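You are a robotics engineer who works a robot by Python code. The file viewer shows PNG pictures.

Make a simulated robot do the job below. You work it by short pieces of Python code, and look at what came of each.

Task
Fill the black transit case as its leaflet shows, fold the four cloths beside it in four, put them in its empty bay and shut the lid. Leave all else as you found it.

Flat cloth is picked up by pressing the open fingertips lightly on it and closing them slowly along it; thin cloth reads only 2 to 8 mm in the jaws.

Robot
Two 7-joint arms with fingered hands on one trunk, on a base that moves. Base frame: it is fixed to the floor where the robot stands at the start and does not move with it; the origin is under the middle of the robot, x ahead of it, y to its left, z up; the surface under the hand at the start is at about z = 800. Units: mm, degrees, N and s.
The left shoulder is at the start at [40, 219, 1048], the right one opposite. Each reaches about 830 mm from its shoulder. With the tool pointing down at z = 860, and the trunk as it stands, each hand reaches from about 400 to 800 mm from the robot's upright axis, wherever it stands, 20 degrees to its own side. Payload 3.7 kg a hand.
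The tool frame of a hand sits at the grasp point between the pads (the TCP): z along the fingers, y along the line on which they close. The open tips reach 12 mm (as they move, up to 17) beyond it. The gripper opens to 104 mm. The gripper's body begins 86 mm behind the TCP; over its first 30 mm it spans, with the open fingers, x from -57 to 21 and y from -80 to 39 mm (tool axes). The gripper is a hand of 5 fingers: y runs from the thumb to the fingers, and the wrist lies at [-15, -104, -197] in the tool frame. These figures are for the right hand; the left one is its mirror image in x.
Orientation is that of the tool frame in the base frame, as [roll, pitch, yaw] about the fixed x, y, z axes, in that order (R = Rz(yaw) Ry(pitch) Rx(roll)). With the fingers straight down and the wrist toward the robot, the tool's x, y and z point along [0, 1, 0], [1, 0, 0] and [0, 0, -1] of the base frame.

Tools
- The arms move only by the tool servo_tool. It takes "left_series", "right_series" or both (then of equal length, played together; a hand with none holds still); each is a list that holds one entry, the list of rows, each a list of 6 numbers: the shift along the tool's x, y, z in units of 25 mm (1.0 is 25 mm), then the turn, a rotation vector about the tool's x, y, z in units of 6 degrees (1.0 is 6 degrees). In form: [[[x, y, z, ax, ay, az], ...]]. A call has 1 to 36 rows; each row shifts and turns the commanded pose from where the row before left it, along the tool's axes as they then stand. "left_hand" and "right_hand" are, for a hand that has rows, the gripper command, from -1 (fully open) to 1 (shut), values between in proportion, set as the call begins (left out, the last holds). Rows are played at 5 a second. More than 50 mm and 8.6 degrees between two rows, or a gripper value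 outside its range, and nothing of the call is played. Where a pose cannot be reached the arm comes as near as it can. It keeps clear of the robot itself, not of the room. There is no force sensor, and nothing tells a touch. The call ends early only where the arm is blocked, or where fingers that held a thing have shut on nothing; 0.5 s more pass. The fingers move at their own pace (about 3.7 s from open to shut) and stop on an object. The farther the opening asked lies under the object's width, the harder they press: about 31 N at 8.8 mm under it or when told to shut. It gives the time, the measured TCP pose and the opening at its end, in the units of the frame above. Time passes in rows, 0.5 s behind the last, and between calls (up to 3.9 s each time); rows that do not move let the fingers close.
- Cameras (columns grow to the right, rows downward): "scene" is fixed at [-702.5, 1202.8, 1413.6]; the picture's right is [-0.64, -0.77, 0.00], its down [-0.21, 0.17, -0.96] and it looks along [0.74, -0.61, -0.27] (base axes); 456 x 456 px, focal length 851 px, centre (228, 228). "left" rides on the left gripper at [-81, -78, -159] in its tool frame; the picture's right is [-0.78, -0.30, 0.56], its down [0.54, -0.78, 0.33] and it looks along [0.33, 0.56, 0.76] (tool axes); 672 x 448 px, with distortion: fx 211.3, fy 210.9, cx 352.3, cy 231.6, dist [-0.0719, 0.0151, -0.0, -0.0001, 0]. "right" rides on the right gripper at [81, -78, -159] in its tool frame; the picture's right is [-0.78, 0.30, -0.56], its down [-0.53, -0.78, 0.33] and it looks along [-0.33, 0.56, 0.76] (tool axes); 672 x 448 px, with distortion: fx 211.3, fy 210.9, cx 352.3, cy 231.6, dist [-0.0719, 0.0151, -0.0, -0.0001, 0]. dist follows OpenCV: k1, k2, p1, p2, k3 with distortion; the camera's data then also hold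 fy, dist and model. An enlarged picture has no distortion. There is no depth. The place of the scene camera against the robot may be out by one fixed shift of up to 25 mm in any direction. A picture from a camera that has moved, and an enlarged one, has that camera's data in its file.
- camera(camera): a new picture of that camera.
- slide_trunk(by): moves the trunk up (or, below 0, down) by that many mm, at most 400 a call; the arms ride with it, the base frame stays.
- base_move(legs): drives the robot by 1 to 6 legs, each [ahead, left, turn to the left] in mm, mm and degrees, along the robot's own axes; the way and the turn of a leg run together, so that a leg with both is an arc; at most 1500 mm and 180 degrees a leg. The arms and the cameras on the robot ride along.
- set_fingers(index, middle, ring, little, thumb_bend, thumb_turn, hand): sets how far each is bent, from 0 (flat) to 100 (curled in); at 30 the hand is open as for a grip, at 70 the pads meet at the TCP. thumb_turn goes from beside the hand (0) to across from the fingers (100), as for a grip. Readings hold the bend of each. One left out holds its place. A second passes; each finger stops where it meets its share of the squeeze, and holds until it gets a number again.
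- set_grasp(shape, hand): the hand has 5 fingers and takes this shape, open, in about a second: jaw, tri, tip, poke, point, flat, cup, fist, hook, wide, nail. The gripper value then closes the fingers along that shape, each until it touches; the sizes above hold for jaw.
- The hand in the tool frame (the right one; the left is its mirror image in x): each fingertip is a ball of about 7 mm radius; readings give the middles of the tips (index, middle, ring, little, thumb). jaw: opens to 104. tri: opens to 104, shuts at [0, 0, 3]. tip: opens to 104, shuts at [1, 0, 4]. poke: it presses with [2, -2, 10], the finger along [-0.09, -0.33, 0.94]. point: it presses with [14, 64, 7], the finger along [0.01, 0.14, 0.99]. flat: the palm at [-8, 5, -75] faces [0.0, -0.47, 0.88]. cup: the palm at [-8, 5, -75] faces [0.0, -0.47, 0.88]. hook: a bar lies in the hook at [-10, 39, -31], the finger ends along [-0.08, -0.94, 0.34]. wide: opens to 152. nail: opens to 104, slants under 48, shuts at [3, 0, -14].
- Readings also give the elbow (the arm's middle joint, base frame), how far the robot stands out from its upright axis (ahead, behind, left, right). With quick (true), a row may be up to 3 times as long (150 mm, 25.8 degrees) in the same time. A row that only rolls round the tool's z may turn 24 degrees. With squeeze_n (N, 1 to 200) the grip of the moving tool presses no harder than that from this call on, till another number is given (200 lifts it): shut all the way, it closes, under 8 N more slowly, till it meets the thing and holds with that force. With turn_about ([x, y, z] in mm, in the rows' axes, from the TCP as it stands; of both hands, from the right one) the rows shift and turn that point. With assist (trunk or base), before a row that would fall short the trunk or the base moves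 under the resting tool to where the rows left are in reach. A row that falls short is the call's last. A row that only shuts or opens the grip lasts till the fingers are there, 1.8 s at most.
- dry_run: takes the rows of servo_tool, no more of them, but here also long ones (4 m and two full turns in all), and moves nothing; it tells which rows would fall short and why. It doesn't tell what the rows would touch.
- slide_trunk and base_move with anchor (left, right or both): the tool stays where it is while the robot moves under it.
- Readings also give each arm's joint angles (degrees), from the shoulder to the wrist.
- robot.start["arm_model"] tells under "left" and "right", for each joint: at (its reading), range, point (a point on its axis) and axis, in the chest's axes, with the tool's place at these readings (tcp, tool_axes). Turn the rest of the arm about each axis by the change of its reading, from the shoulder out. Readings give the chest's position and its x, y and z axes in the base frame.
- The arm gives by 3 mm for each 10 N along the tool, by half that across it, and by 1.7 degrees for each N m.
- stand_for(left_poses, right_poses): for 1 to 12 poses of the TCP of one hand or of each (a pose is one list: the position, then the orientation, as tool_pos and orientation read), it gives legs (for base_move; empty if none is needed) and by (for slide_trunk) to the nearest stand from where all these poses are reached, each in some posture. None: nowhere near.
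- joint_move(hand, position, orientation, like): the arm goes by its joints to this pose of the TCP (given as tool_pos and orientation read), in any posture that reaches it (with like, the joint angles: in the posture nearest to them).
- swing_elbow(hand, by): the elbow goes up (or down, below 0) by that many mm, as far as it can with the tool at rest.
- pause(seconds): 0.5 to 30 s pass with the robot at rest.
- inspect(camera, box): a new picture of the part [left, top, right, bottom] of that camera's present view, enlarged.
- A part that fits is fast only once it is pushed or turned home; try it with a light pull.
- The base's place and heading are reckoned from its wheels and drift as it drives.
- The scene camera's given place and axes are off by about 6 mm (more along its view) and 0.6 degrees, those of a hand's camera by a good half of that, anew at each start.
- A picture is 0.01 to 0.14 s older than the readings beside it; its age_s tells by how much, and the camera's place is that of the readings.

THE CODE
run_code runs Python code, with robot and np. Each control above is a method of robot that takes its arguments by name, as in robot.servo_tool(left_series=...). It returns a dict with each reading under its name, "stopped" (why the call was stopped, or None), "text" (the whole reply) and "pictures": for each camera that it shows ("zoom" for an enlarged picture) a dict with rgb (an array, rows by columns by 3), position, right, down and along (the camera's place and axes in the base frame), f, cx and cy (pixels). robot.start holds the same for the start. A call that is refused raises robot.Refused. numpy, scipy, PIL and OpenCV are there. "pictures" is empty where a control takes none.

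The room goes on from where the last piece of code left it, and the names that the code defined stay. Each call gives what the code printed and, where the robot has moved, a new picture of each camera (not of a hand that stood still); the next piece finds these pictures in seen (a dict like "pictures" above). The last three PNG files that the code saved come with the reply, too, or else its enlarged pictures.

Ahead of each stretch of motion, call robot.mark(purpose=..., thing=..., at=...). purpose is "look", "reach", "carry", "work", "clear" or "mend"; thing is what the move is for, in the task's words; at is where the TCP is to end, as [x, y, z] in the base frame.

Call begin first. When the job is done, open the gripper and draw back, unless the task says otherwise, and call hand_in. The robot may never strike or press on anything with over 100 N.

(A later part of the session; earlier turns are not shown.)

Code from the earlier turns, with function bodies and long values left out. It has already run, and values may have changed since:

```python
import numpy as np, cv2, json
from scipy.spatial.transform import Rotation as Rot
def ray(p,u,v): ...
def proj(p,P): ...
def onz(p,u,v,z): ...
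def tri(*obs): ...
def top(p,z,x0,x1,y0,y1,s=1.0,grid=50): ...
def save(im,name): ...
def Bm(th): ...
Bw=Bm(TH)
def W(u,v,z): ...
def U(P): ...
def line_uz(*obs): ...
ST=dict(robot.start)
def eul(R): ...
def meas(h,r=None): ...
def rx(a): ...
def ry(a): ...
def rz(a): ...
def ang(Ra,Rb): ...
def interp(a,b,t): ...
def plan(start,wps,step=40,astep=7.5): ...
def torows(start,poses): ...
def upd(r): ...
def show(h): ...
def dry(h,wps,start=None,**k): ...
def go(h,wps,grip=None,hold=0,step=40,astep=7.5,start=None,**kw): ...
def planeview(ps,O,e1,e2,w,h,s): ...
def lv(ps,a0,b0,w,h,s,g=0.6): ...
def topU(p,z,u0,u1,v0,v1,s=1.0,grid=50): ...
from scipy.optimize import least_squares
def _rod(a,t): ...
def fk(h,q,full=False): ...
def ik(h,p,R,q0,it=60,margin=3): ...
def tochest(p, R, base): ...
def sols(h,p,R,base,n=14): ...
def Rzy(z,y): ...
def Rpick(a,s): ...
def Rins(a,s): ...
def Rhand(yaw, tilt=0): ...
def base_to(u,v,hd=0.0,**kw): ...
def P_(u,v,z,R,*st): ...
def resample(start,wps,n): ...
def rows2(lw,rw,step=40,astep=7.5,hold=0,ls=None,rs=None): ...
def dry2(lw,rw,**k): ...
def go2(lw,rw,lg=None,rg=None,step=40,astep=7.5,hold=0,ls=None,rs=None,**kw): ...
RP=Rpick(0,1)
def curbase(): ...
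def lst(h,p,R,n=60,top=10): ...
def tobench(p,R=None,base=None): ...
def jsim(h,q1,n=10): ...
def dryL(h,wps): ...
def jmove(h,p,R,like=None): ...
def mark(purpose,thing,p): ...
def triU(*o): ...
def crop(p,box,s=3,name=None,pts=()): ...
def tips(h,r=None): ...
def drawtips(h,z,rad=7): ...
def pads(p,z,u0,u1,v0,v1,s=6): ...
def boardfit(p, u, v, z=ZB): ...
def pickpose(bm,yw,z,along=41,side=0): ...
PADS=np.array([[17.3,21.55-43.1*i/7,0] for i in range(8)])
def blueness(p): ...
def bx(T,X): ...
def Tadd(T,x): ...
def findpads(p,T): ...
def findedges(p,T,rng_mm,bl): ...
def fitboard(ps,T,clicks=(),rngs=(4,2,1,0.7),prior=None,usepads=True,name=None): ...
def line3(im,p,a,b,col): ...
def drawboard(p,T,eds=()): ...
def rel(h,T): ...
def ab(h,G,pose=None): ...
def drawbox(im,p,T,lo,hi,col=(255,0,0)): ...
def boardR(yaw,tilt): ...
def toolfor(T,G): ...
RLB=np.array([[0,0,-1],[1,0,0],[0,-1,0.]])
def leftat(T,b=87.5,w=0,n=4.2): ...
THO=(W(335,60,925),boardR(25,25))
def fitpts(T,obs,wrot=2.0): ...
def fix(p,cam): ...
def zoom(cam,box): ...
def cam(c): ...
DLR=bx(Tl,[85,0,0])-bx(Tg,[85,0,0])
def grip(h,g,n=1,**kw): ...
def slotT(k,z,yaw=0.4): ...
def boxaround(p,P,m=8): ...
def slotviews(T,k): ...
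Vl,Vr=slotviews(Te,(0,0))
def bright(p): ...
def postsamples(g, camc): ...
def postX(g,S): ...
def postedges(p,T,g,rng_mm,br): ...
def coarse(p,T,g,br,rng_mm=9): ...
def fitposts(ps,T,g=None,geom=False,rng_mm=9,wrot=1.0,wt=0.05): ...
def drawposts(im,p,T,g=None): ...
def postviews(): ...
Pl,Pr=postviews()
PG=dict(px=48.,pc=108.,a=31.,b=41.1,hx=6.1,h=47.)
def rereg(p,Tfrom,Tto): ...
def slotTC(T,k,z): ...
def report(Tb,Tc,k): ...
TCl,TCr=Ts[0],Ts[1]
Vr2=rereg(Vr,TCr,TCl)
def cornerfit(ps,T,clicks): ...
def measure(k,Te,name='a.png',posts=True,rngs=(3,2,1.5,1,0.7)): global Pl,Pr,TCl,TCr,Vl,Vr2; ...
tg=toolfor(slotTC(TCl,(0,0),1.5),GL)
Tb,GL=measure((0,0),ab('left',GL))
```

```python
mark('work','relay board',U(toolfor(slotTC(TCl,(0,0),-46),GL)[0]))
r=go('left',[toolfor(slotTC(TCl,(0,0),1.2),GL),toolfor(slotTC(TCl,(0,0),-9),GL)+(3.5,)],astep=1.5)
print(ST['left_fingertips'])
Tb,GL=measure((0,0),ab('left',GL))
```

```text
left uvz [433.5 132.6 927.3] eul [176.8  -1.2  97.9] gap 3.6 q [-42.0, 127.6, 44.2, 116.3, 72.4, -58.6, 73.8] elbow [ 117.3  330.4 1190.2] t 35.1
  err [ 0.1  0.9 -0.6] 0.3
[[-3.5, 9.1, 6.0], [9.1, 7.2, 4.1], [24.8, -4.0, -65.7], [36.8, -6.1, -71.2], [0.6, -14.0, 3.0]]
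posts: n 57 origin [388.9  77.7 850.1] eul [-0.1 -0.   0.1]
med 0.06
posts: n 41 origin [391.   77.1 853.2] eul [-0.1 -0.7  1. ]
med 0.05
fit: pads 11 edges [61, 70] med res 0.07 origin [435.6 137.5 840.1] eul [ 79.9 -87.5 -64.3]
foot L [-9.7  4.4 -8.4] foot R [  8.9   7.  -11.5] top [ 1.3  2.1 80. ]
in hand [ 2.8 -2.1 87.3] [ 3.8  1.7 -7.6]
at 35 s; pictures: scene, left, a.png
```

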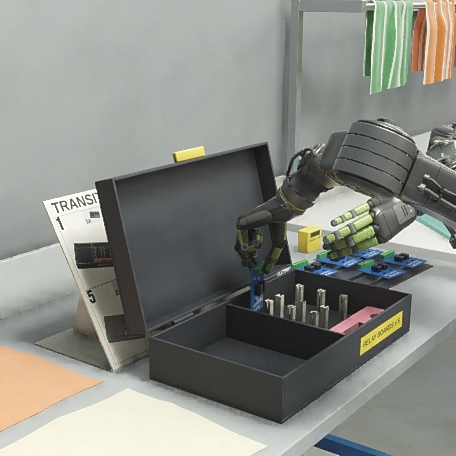

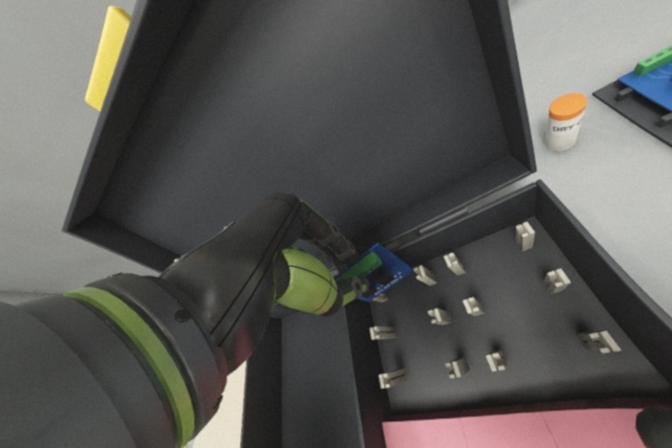

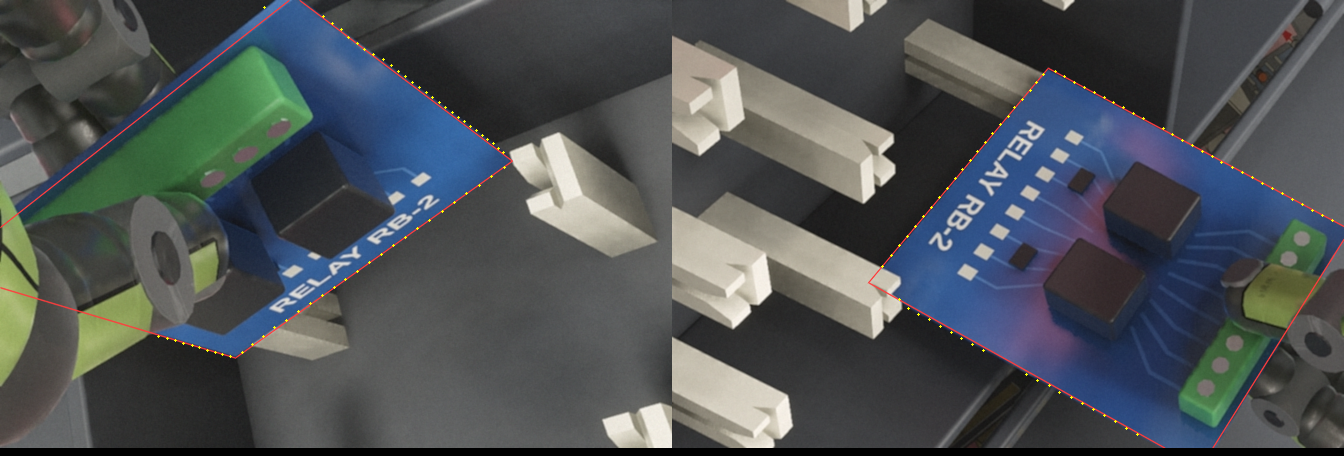

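```python
p,R=meas('left')
mark('mend','relay board',U(p+[0,0,19]))
r=go('left',[(p+[0,0,19],R,7)])
print(ST['left_fingertips'],ST['left_bend'])
Tb,GL=measure((0,0),ab('left',GL),rngs=(4,3,2,1.5,1,0.7))
```

```text
left uvz [433.7 132.5 947.3] eul [176.7  -1.2  97.9] gap 3.1 q [-39.7, 127.8, 45.0, 115.2, 75.9, -59.8, 71.2] elbow [ 113.   329.5 1196.1] t 36.1
  err [ 0.2 -0.   1. ] 0.1
[[-7.7, 5.3, 3.4], [9.5, 9.6, 4.6], [24.8, -4.0, -65.7], [36.8, -6.1, -71.2], [5.8, -14.1, 2.0]] [70.0, 67.0, 100.0, 100.0, 65.0, 100.0]
posts: n 59 origin [389.3  77.8 850.1] eul [-0.3  0.1  0.1]
med 0.06
posts: n 46 origin [391.   77.1 853.1] eul [-0.1 -0.7  0.9]
med 0.09
fit: pads 10 edges [44, 81] med res 0.07 origin [431.8 134.1 859.7] eul [-18.3 -86.9   7.6]
foot L [1.9 1.5 9.6] foot R [-11.2   2.8  10.4] top [ 0.1  2.4 99.9]
in hand [ 0.  -6.8 87.4] [ 5.7 -3.2 18.4]
at 36 s; pictures: scene, left, a.png
```

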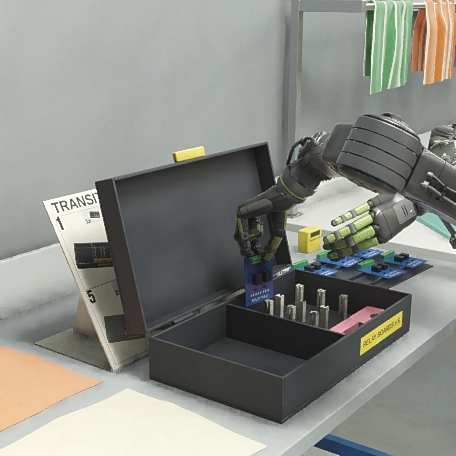

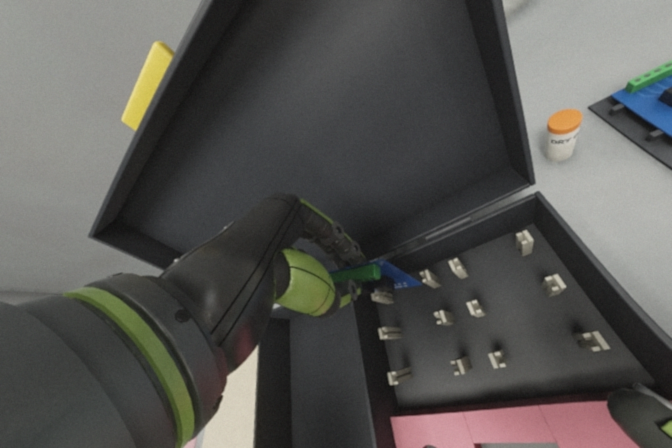

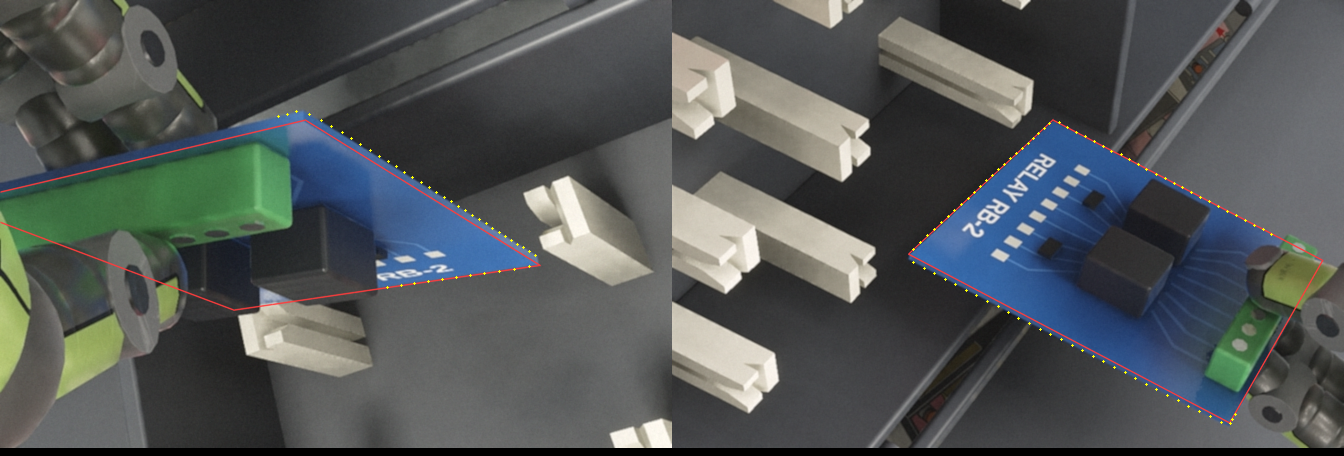

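```python
r=upd(robot.servo_tool(left_series=[[[0.]*6]*3],squeeze_n=8));print(r['stopped'])
print(ST['left_fingertips'],ST['left_bend'],ST['left_finger_gap'])
Tb,GL=measure((0,0),ab('left',GL),rngs=(6,4,3,2,1.5,1,0.7),posts=False)
```

```text
None
[[-9.3, 6.8, 4.0], [10.3, 9.3, 3.3], [24.8, -4.0, -65.7], [36.8, -6.1, -71.2], [1.3, -14.7, 3.4]] [69.0, 68.0, 100.0, 100.0, 66.0, 100.0] 3.6
fit: pads 10 edges [53, 67] med res 0.1 origin [436.3 135.4 858.8] eul [ 70.3 -88.9 -68.9]
foot L [-0.9  3.4  9.9] foot R [0.6 3.4 8.3] top [ 0.4  1.3 99.1]
in hand [ 0.7 -2.2 88.2] [ 3.5 -0.5  6.5]
at 37 s; pictures: scene, a.png
```

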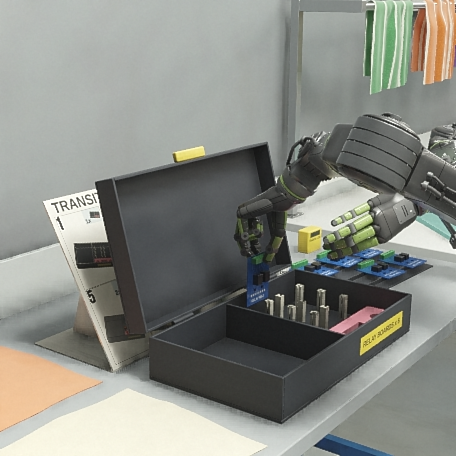

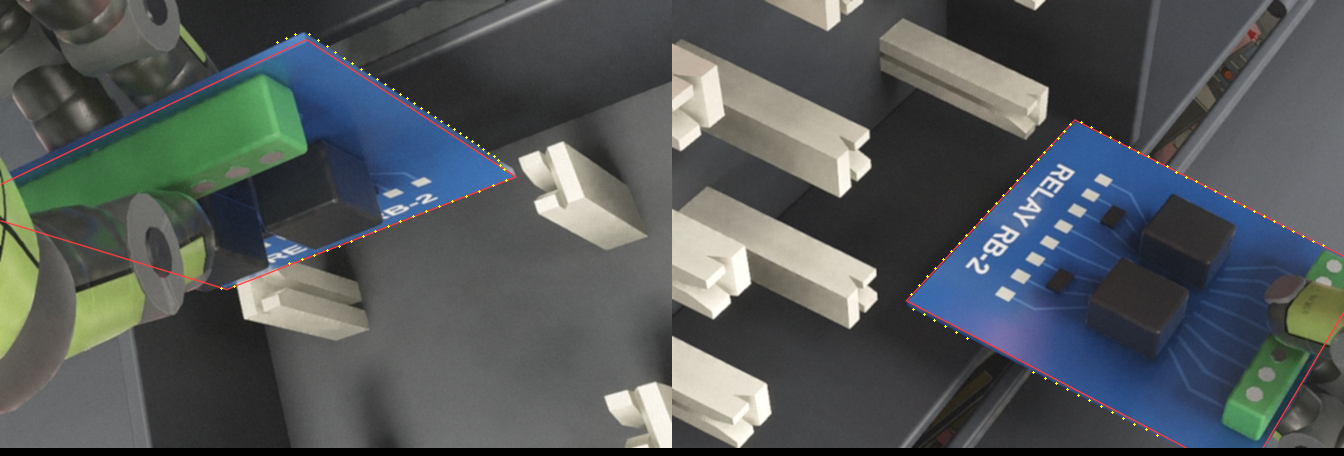

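```python
def slotpose(k,z,dv=0,phi=0,du=0):
    S=slotTC(TCl,k,z);return (S[0]+TCl[1]@[du,dv,0],S[1]@rz(phi))
r=go('left',[toolfor(slotpose((0,0),4,0.8,-3),GL)+(3,),toolfor(slotpose((0,0),-0.5,0.8,-3),GL)+(2.5,)],astep=2)
print(ST['left_fingertips'])
Tb,GL=measure((0,0),ab('left',GL))
```

```text
left uvz [433.7 127.4 937. ] eul [176.4  -2.7  96.7] gap 3.6 q [-40.9, 129.1, 44.5, 116.1, 73.5, -59.3, 72.6] elbow [ 119.   324.9 1197. ] t 38.6
  err [ 0.3 -0.  -0.3] 0.2
[[-9.3, 6.4, 4.8], [9.9, 9.1, 4.1], [24.8, -4.0, -65.7], [36.8, -6.1, -71.2], [-0.4, -14.9, 3.1]]
posts: n 56 origin [389.1  77.7 850.2] eul [-0.1  0.1  0.1]
med 0.07
posts: n 39 origin [391.1  77.2 853.2] eul [-0.  -0.8  1. ]
med 0.06
fit: pads 10 edges [51, 71] med res 0.09 origin [436.8 132.2 849.2] eul [ 96.1 -87.  -94.7]
foot L [-0.2  0.3  1. ] foot R [ 1.4  0.4 -2.7] top [ 0.1 -4.4 89. ]
in hand [ 0.3 -1.9 88. ] [ 3.  -0.1  5.3]
at 39 s; pictures: scene, left, a.png
```

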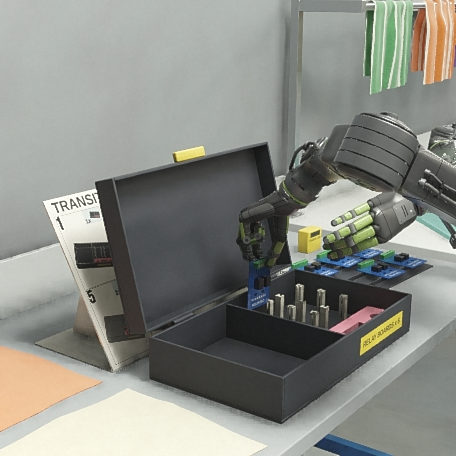

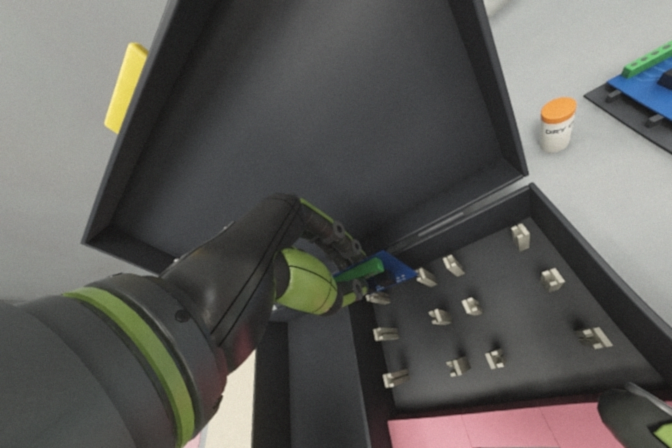

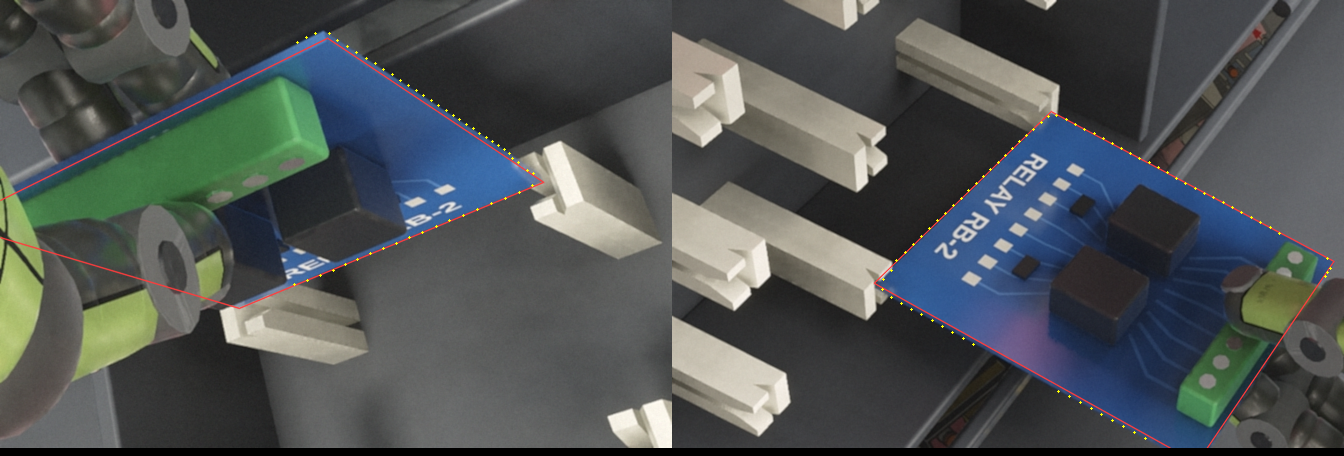

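```python
mark('work','relay board',U(toolfor(slotpose((0,0),-46),GL)[0]))
r=go('left',[toolfor(slotpose((0,0),-1.0,-0.7,-3),GL),toolfor(slotpose((0,0),-5,-0.7,-2),GL)+(2,),toolfor(slotpose((0,0),-12,-0.2,0),GL)+(3,)],astep=2)
print(ST['left_fingertips'])
Tb,GL=measure((0,0),ab('left',GL))
```

```text
left uvz [433.4 130.8 925.7] eul [177.1   0.1  95.1] gap 3.8 q [-41.9, 126.3, 43.8, 116.1, 73.5, -55.8, 70.4] elbow [ 113.6  335.6 1185.9] t 40.5
  err [-0.2 -0.7 -0.3] 0.3
[[-9.3, 6.4, 4.8], [9.9, 9.1, 4.1], [24.8, -4.0, -65.7], [36.8, -6.1, -71.2], [-0.2, -15.0, 3.7]]
posts: n 51 origin [389.1  77.7 850. ] eul [-0.2  0.3  0.1]
med 0.08
posts: n 36 origin [391.2  77.1 853.2] eul [-0.1 -0.8  1. ]
med 0.05
fit: pads 11 edges [46, 63] med res 0.1 origin [436.1 131.8 837.3] eul [ 56.5 -89.4 -55.6]
foot L [ -0.5   0.1 -11.8] foot R [  0.4   0.1 -12.7] top [-0.1 -1.  77.8]
in hand [ 0.9 -1.7 88.4] [3.2 0.4 4.3]
at 40 s; pictures: scene, left, a.png
```

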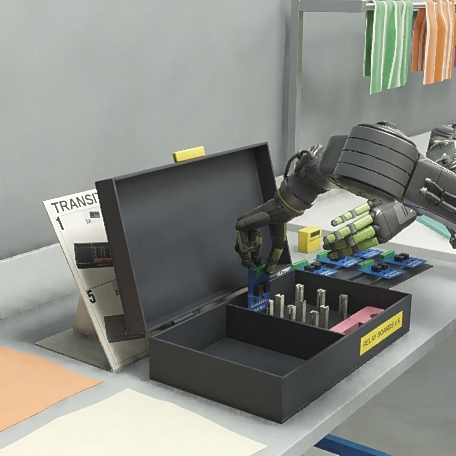

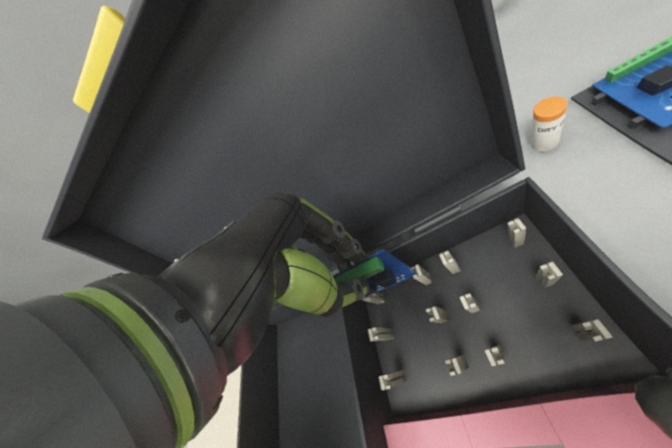

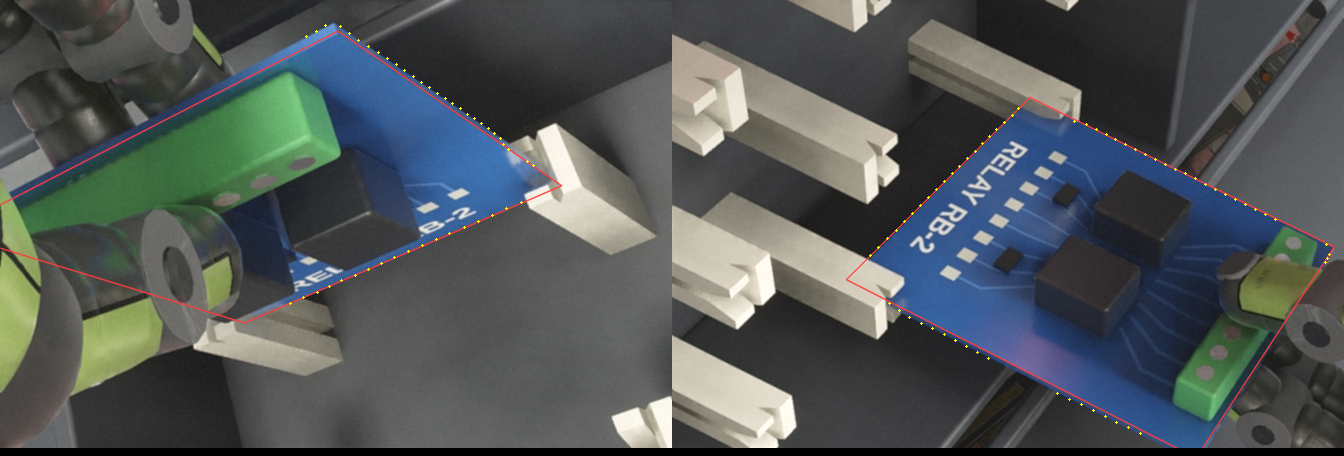

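```python
r=go('left',[toolfor(slotpose((0,0),-38),GL)+(7,),toolfor(slotpose((0,0),-48.5),GL)+(3.5,)],astep=2)
print(ST['left_fingertips'])
Te=ab('left',GL);Te=(Te[0]+[0,0,1.5],Te[1])
Tb,GL2=measure((0,0),Te)
```

```text
left uvz [433.  131.8 892. ] eul [177.3   0.9  94.5] gap 3.9 q [-46.9, 124.9, 43.3, 116.9, 67.4, -53.0, 73.5] elbow [ 120.9  339.8 1170.2] t 42.2
  err [-0.3  0.   2.6] 0.2
[[-9.3, 6.4, 4.8], [9.3, 8.2, 4.4], [24.8, -4.0, -65.7], [36.8, -6.1, -71.2], [-0.3, -15.1, 3.2]]
posts: n 48 origin [388.6  77.6 850. ] eul [-0.1 -0.   0.1]
med 0.05
posts: n 41 origin [391.   77.1 853.3] eul [-0.1 -0.7  1. ]
med 0.08
fit: pads 2 edges [35, 36] med res 0.04 origin [435.2 131.  805.1] eul [-14.8 -89.7  15.7]
foot L [ -1.   -0.6 -44.8] foot R [ -0.1  -0.6 -44.8] top [-0.  -0.6 45.2]
in hand [ 0.5 -2.  86.9] [3.1 0.6 3.7]
at 42 s; pictures: scene, left, a.png
```

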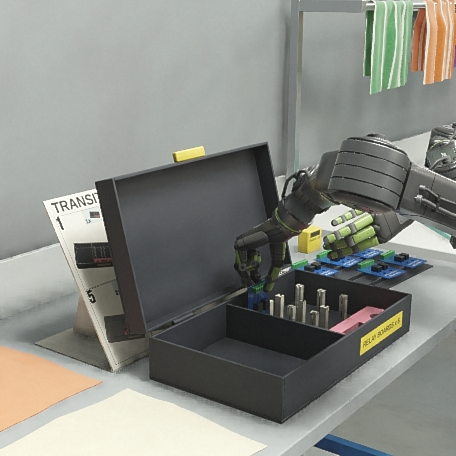

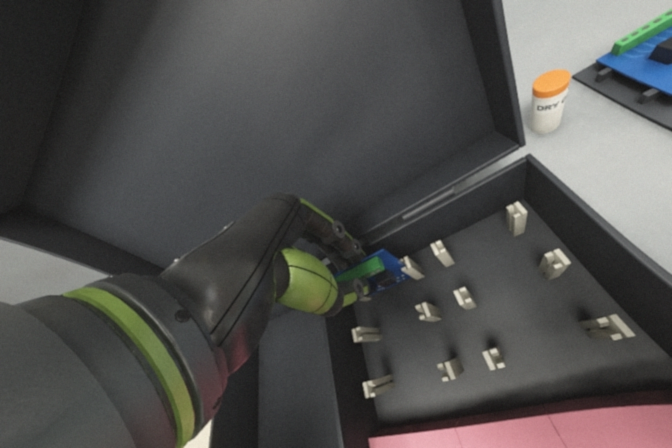

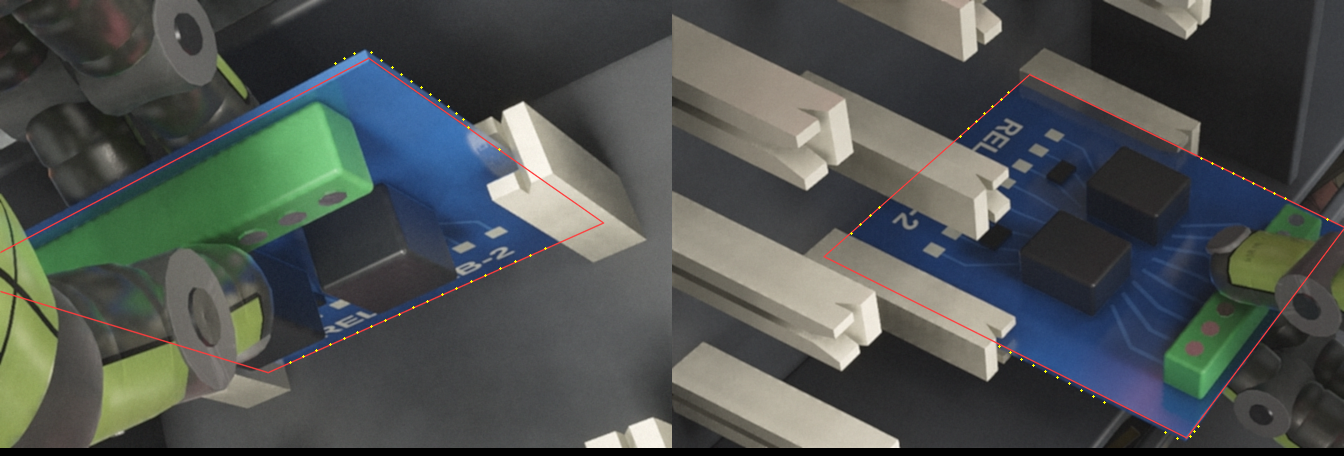

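```python
def height_at(p,T,xy,q):
    zs=np.arange(-60,-30,0.05);uv=proj(p,bx(T,np.c_[np.full_like(zs,xy[0]),np.full_like(zs,xy[1]),zs]));d=np.linalg.norm(uv-q,axis=1);return zs[d.argmin()].round(1),d.min().round(1)
print(height_at(Vr2,TCl,(48-6.1,54+41.1),(1045-672,48)),height_at(Vr2,TCl,(48-6.1,54+31),(1020-672,68)),height_at(Vr2,TCl,(48-6.1,54-31),(835-672,229)))
print(height_at(Vl,TCl,(48-6.1,54-41.1),(596,261)),height_at(Vl,TCl,(48+6.1,54-41.1),(645,239)))
c=proj(Vr2,bx(TCl,[42,85,-45]));c0=proj(cam('right'),bx(TCr,[45,75,-40]))
A=zoom('right',[c0[0]-22,c0[1]-15,c0[0]+23,c0[1]+15]);save((255*(A['rgb']/255.)**0.6).astype(np.uint8),'a.png')
```

```text
(np.float64(-44.9), np.float64(1.0)) (np.float64(-45.0), np.float64(1.1)) (np.float64(-45.0), np.float64(2.3))
(np.float64(-33.3), np.float64(47.0)) (np.float64(-60.0), np.float64(44.5))
at 42 s; pictures: a.png
```

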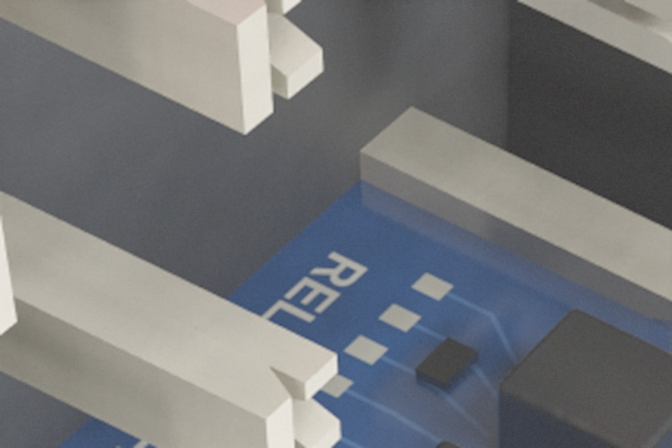

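```python
PG['h']=45.
mark('clear','relay board',U(leftat(THO,135)[0]))
r=grip('left',0.33)
show('left')
p,R=meas('left');pr_=meas('right')
rw=[(W(350,-130,995),interp(pr_,(pr_[0],Bw@RP),0.5)[1]),P_(400,-297,872,rz(-6.5)@RP)]
lw=[(p+W(-3,0,45),R),leftat(THO,135)]
mark('reach','relay board',(403,-300,815))
r=go2(lw,rw,step=35,astep=7)
Zr=zoom('right',[250,215,420,365])
T5=fitboard([Zr],(W(366,-293,814),Bw@rz(-6.5)),rngs=(5,3,2,1,0.7),name='a.png')
```

```text
None gap 35.4 [[-7.8, 23.7, 3.8], [8.2, 25.5, 3.7], [24.6, -6.8, -55.7], [35.9, -8.0, -61.9], [-1.2, -25.7, 2.8]]
left uvz [432.9 132.1 890.1] eul [177.4   0.8  94.6] gap 35.4 q [-47.0, 124.9, 43.2, 117.0, 67.2, -53.0, 73.8] elbow [ 120.7  339.8 1169.1] t 43.7
left uvz [ 382.8   82.3 1048.5] eul [-155.3    0.3  114.6] gap 35.3 q [-37.5, 140.8, 56.1, 91.9, 116.9, -88.0, 66.4] elbow [ 135.6  275.6 1243.9] t 47.5
  err [-0.5 -0.2 -0.6] 0.6
right uvz [ 401.9 -296.9  874.2] eul [180.    0.1 173.4] gap 84.1 q [86.0, 51.6, -79.7, 95.7, 112.5, -69.1, -43.0] elbow [ 178.2 -587.6 1036.1] t 47.5
  err [1.9 0.1 2.2] 0.1
fit: pads 8 edges [73] med res 0.08 origin [ 362.4 -296.8  813.5] eul [ 0.5 -0.6 -6.6]
at 47 s; pictures: scene, right, left, a.png
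```

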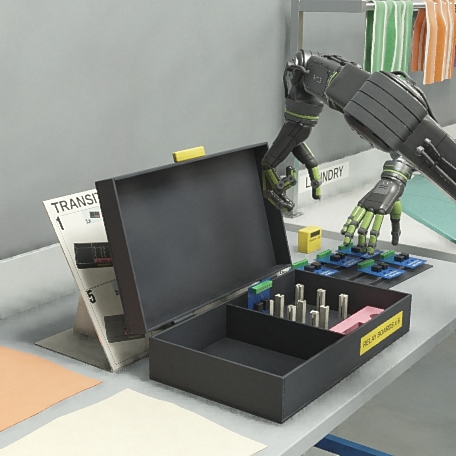

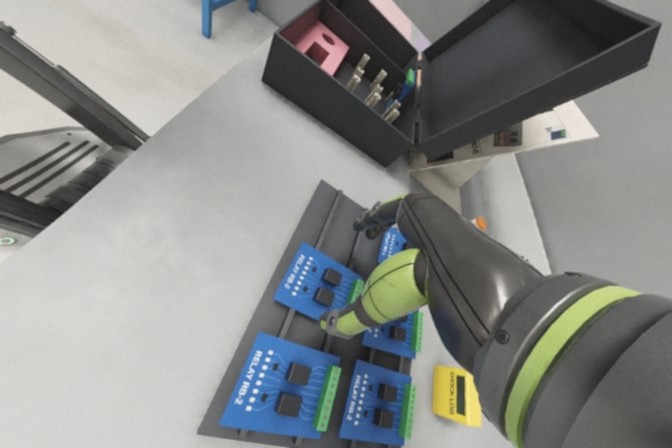

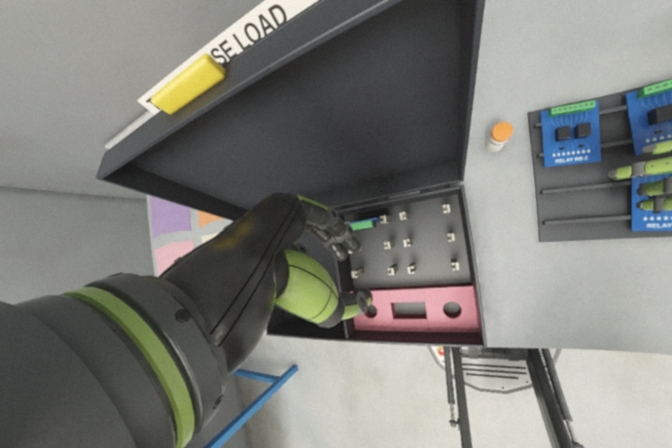

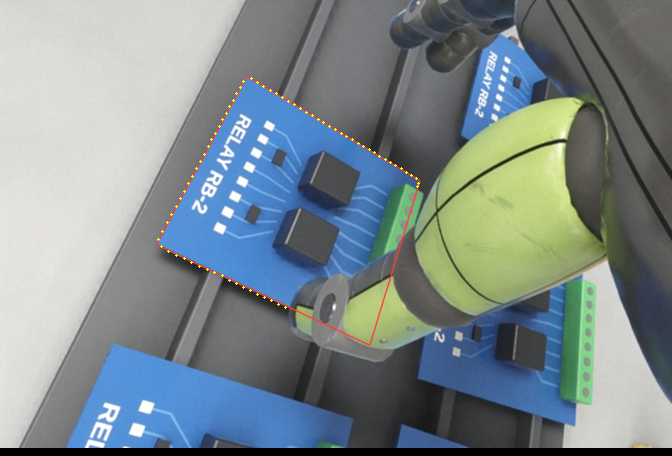

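```python
def boardxy(T):
    e=eul(Bw.T@T[1]);return U(T[0])[:2],e[2],U(T[0])[2]
def pick_down(T,z=815.3,side=0,along=41):
    bm,yw,_=boardxy(T);p,R=pickpose(bm,yw,z,along,side);mark('reach','relay board',p)
    go('right',[P_(p[0],p[1],838,R,20),P_(*p,R,9)],squeeze_n=15)
GR0=(np.array([43.3,6.8,-3.0]),Rot.from_euler('xyz',[-168.5,0,-179.1],degrees=True).as_matrix())
def inhandR(G,name='a.png',rngs=(5,4,3,2,1,0.7)):
    Zg=zoom('right',[270,180,430,350]);T=fitboard([Zg],ab('right',G),rngs=rngs,name=name);G=rel('right',T);print('in right',G[0],eul(G[1]),ST['right_fingertips'],ST['right_finger_gap']);return T,G
def pick_close():
    upd(robot.set_fingers(hand='right',index=56,middle=56,thumb_bend=56))
    return inhandR(GR0)
pick_down(T5)
Tg,GR=pick_close()
```

```text
right uvz [ 402.3 -301.5  814.4] eul [180.    0.2 173.4] gap 84.1 q [79.0, 52.1, -80.8, 95.3, 109.3, -63.9, -47.1] elbow [ 172.6 -589.2 1009.8] t 49.3
  err [-0.8 -0.  -0.9] 0.2
fit: pads 8 edges [53] med res 0.06 origin [ 366.4 -288.1  801.3] eul [11.7  0.9 -5.8]
in right [37.4  9.  14.8] [-168.5   -1.1  179.2] [[7.4, 34.2, 6.7], [-12.2, 29.4, 4.0], [-31.4, 89.4, -15.4], [-50.6, 73.5, -32.7], [4.2, -43.2, 5.0]] 61.9
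at 51 s; pictures: scene, right, a.png
```

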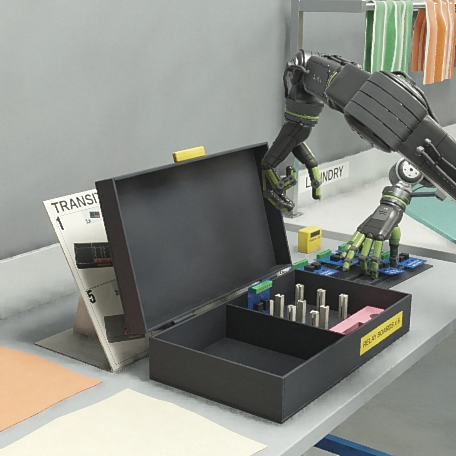

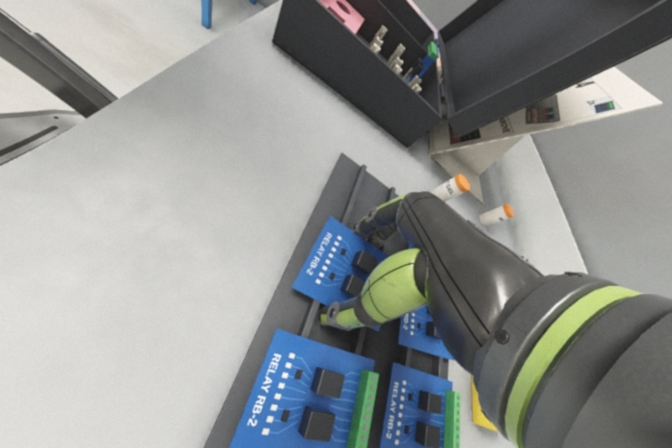

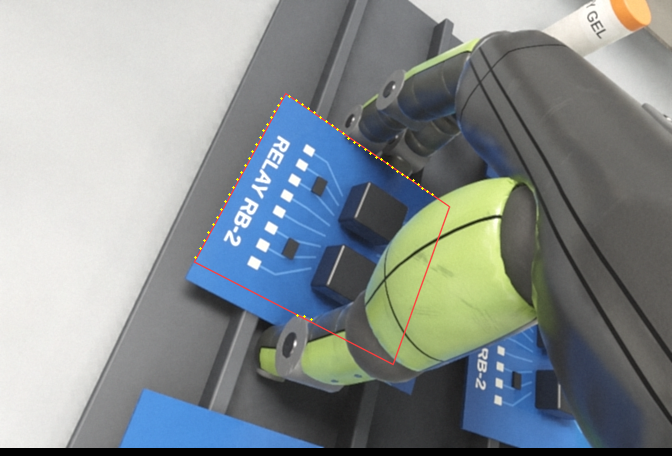

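```python
import io,contextlib
def scoreboard(ps,T):
    n=0
    for p in ps:
        e=findedges(p,T,0.5,blueness(p));n+=len(e)+sum(2 for X,q in findpads(p,T) if np.linalg.norm(proj(p,bx(T,X))-q)*np.linalg.norm(T[0]-p['position'])/p['f']<0.5)
    return n
def multifit(ps,T,offs,name='a.png',rngs=(5,3,2,1,0.7)):
    best=(-1,None)
    for o in offs:
        with contextlib.redirect_stdout(io.StringIO()):
            try: t=fitboard(ps,(bx(T,o),T[1]),rngs=rngs)
            except Exception as e: continue
        s=scoreboard(ps,t)
        if s>best[0]: best=(s,t)
    print('score',best[0]);return fitboard(ps,best[1],rngs=(1,0.7),name=name)
def inhandR(G,name='a.png'):
    Zg=zoom('right',[270,180,430,350]);T=multifit([Zg],ab('right',G),[(0,0,0),(0,-7,0),(0,7,0),(0,-3.5,0),(0,3.5,0)],name);G=rel('right',T);print('in right',G[0],eul(G[1]),ST['right_fingertips'],ST['right_finger_gap']);return T,G
Tg,GR=inhandR(GR0)
```

```text
score 79
fit: pads 8 edges [62] med res 0.09 origin [ 360.8 -298.2  817.6] eul [ 7.9 -0.4 -6.8]
in right [41.8 -1.7 -1.5] [-172.3    0.2 -179.8] [[7.4, 34.2, 6.7], [-12.2, 29.4, 4.0], [-31.4, 89.4, -15.4], [-50.6, 73.5, -32.7], [4.2, -43.2, 5.0]] 61.9
at 51 s; pictures: a.png
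```

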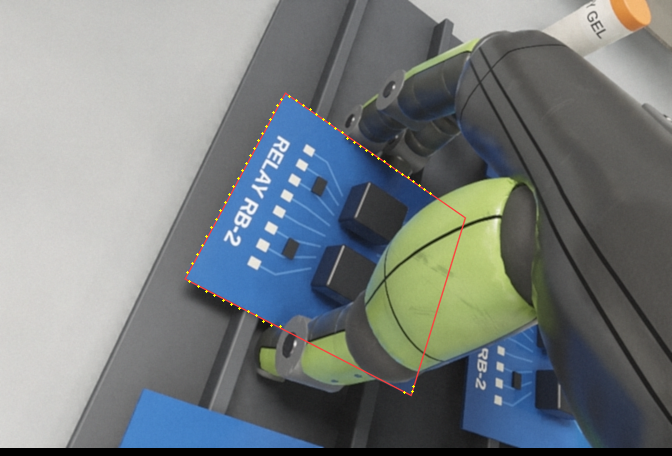

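```python
TUB1=zoom('right',[420,150,540,240]);save(TUB1['rgb'],'c.png')
def to_handover(GR,mid=(385,-170,965)):
    pr=toolfor(THO,GR);p,R=meas('right')
    mark('carry','relay board',U(pr[0]))
    m=(W(*mid),interp((p,R),pr,0.4)[1])
    go('right',[(p+[0,0,28],R,10),m+(35,),pr+(30,)],astep=7)
    Tg,G=inhandR(GR)
    Zi=zoom('left',[340,235,450,325]);Tl=(Tg[0]+DLR,Tg[1])
    im=Zi['rgb'].copy();drawbox(im,Zi,Tl,(0,-35,-1.6),(90,35,0));drawbox(im,Zi,Tl,(79,-25,0),(88,25,11));save(im,'b.png')
    return Tg,G,Zi
Tg,GR,Zi=to_handover(GR)
```

```text
right uvz [350.8  69.7 957.9] eul [-171.8   64.6 -154.3] gap 60.5 q [89.1, 5.9, -86.3, 113.5, 30.7, -55.4, -8.3] elbow [ 284.1 -364.6 1044.1] t 55.4
  err [-1.1  0.  -4.1] 0.2
score 41
fit: pads 4 edges [33] med res 0.1 origin [335.9  65.4 918.4] eul [  1.2 -73.8  23.8]
in right [42.2  3.   2.7] [-172.3    9.  -178.1] [[7.1, 36.0, 6.2], [-11.7, 25.6, 3.1], [-31.4, 89.4, -15.4], [-50.6, 73.5, -32.7], [5.0, -39.0, 5.1]] 60.5
at 55 s; pictures: scene, right, c.png, a.png, b.png
```

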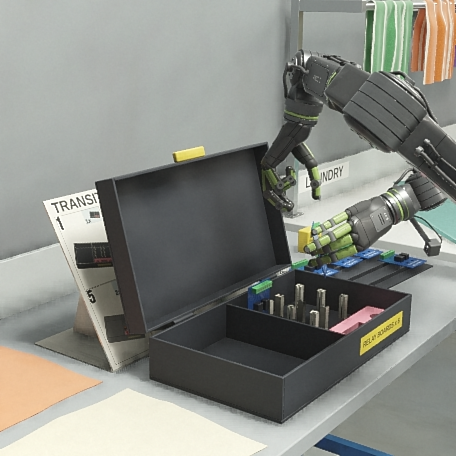

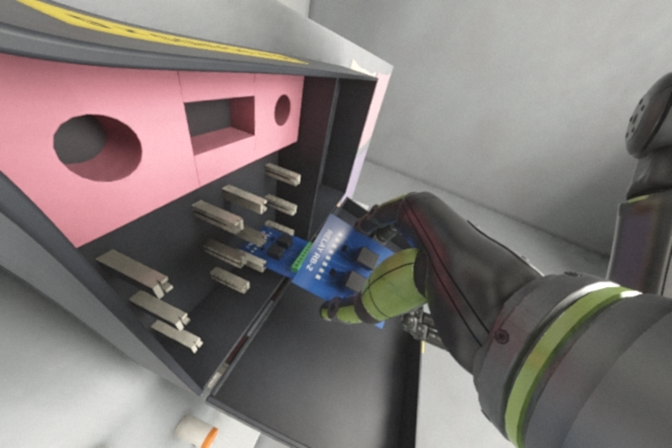

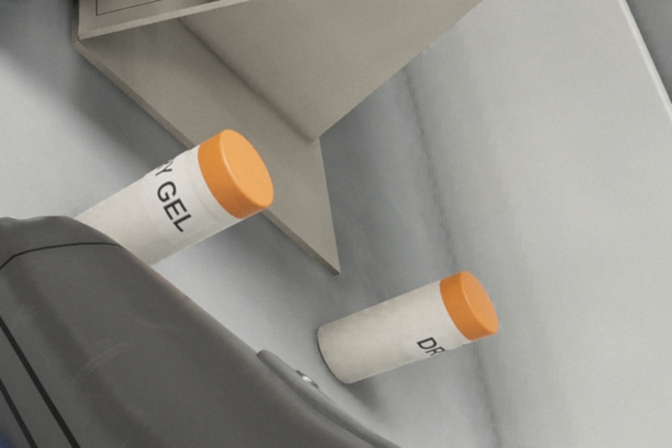

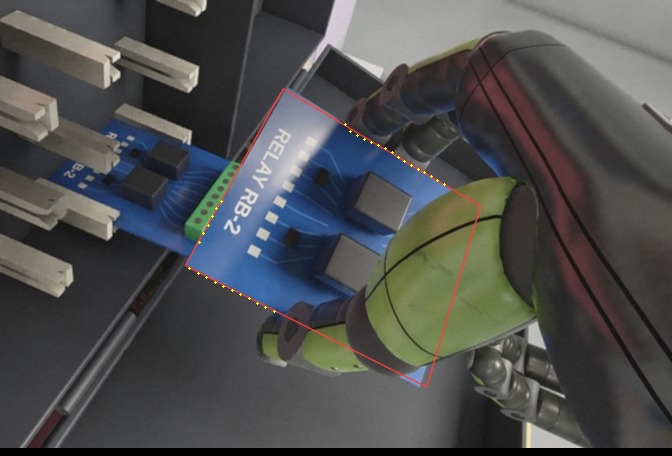

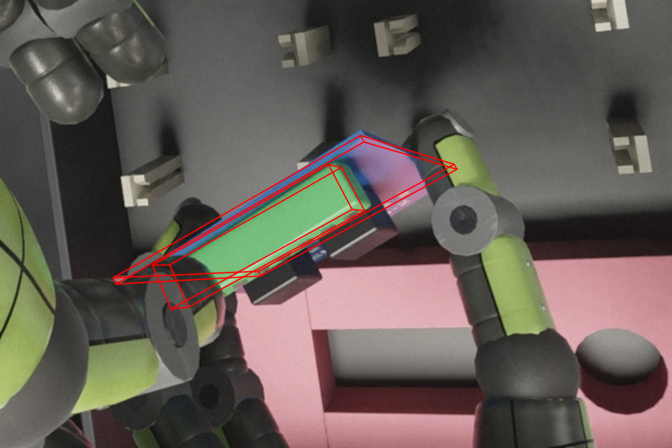

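```python
Zg=zoom('right',[270,180,430,350])
def shifted(p,d):
    q=dict(p);q['position']=p['position']+d;return q
def jointfit(T,obsL,obsR,dlr,wd=0.5):
    def res(x):
        Tn=Tadd(T,x[:6]);r=[]
        for p,X,q in obsL: r+=list((proj(p,bx(Tn,X)+x[6:]+dlr)-q)*np.linalg.norm(T[0]-p['position'])/p['f']/0.25)
        for p,X,q in obsR: r+=list((proj(p,bx(Tn,X))-q)*np.linalg.norm(T[0]-p['position'])/p['f']/0.25)
        return np.r_[r,x[6:]*wd,x[:6]*0.01]
    s=least_squares(res,np.zeros(9),loss='soft_l1');print('res',s.fun[:-9].round(1),'d',s.x);Tn=Tadd(T,s.x[:6]);return Tn,(Tn[0]+s.x[6:]+dlr,Tn[1])
Tg,Tl=jointfit(Tg,[(Zi,[90,-35,-1.6],(361,130)),(Zi,[88,-25,0],(341,160)),(Zi,[88,-25,11],(369,205))],[(Zg,[0,35,0],(283,88)),(Zg,[0,-35,0],(185,265)),(Zg,[90,-35,0],(427,386)),(Zg,PADS[0],(312,143)),(Zg,PADS[7],(254,252))],DLR)
print(eul(Bw.T@Tl[1]),eul(rel('right',Tg)[1]))
def drawfull(p,T):
    im=p['rgb'].copy();drawbox(im,p,T,(0,-35,-1.6),(90,35,0));drawbox(im,p,T,(79,-25,0),(88,25,11));drawbox(im,p,T,(38.5,-20,0),(56,-4,12.5),(255,255,0));return im
save(np.hstack([drawfull(Zi,Tl),drawfull(Zg,Tg)]),'a.png')
```

```text
res [ 8.9 -0.3 -2.6  3.  -0.1 -0.8  2.2  0.3  0.5  1.  -0.1  0.2 -2.3 -1.5
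 -0.5 -0.4] d [ 3.   3.6 -0.5  4.9 -2.8  6.2  1.4 -2.2 -0.6]
[ 11.  -79.   20.4] [-165.5   14.1 -176.9]
at 55 s; pictures: a.png
```

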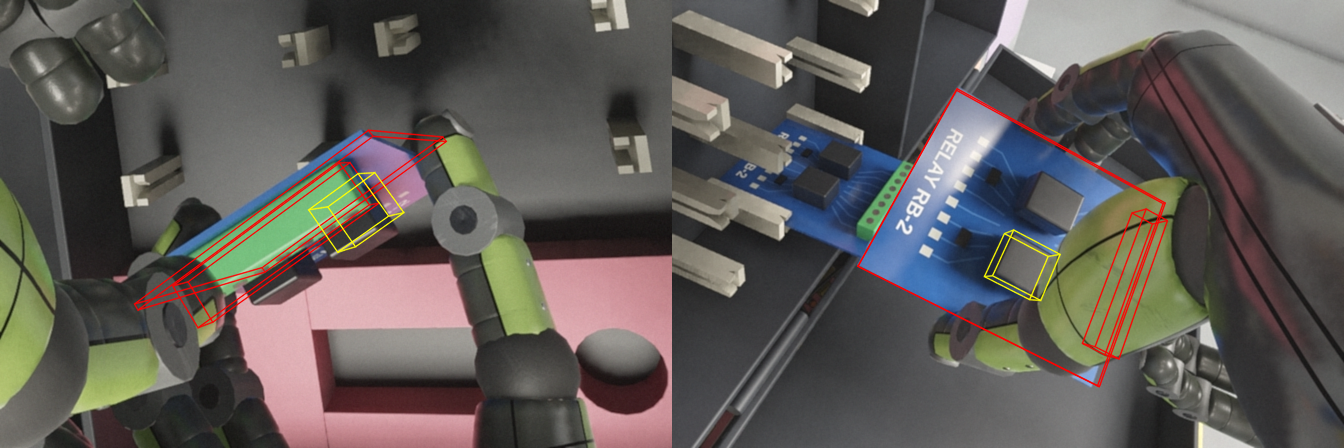

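```python
Zk=zoom('left',[355,250,425,305]);save(Zk['rgb'],'a.png');save(Zg['rgb'],'b.png')
```

```text
at 55 s; pictures: a.png, b.png
```

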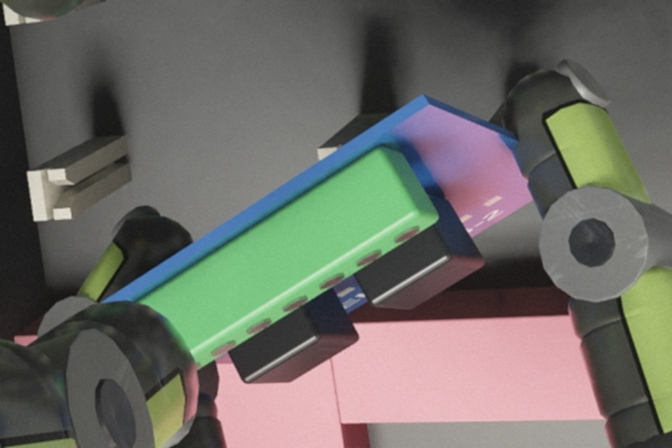

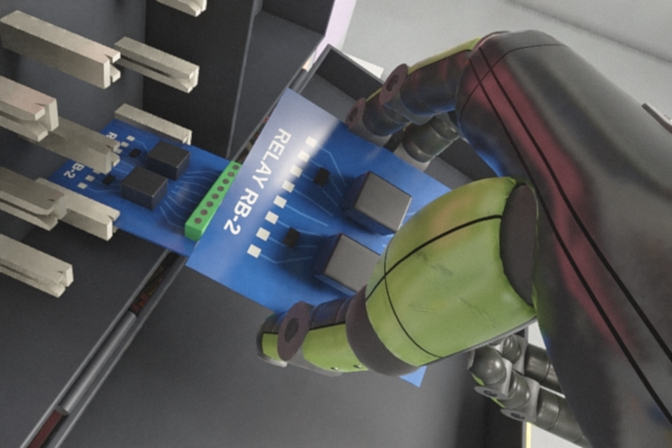

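```python
Tg,Tl=jointfit(Tg,[(Zk,[90,-35,-1.6],(424,95)),(Zk,[90,-35,0],(429,104)),(Zk,PADS[7],(492,201))],[(Zg,[0,35,0],(288,88)),(Zg,[0,-35,0],(186,265)),(Zg,[90,-35,0],(418,385)),(Zg,PADS[0],(312,143)),(Zg,PADS[7],(254,252))],DLR)
print(eul(Bw.T@Tl[1]),eul(rel('right',Tg)[1]),rel('right',Tg)[0])
save(np.hstack([drawfull(Zk,Tl),drawfull(Zg,Tg)]),'a.png')
```

```text
res [-0.9 -0.2  0.2  0.6  0.7 -0.7 -0.2 -0.3  0.  -0.5 -0.4  2.4 -0.2  0.1
  0.9 -0.3] d [-2.3 -2.1  1.2 -4.6  5.1 -2.6 -3.8 -3.5  0.2]
[  7.3 -72.2  21.4] [-168.4    7.4 -177.6] [41.   3.9  3.7]
at 55 s; pictures: a.png
```

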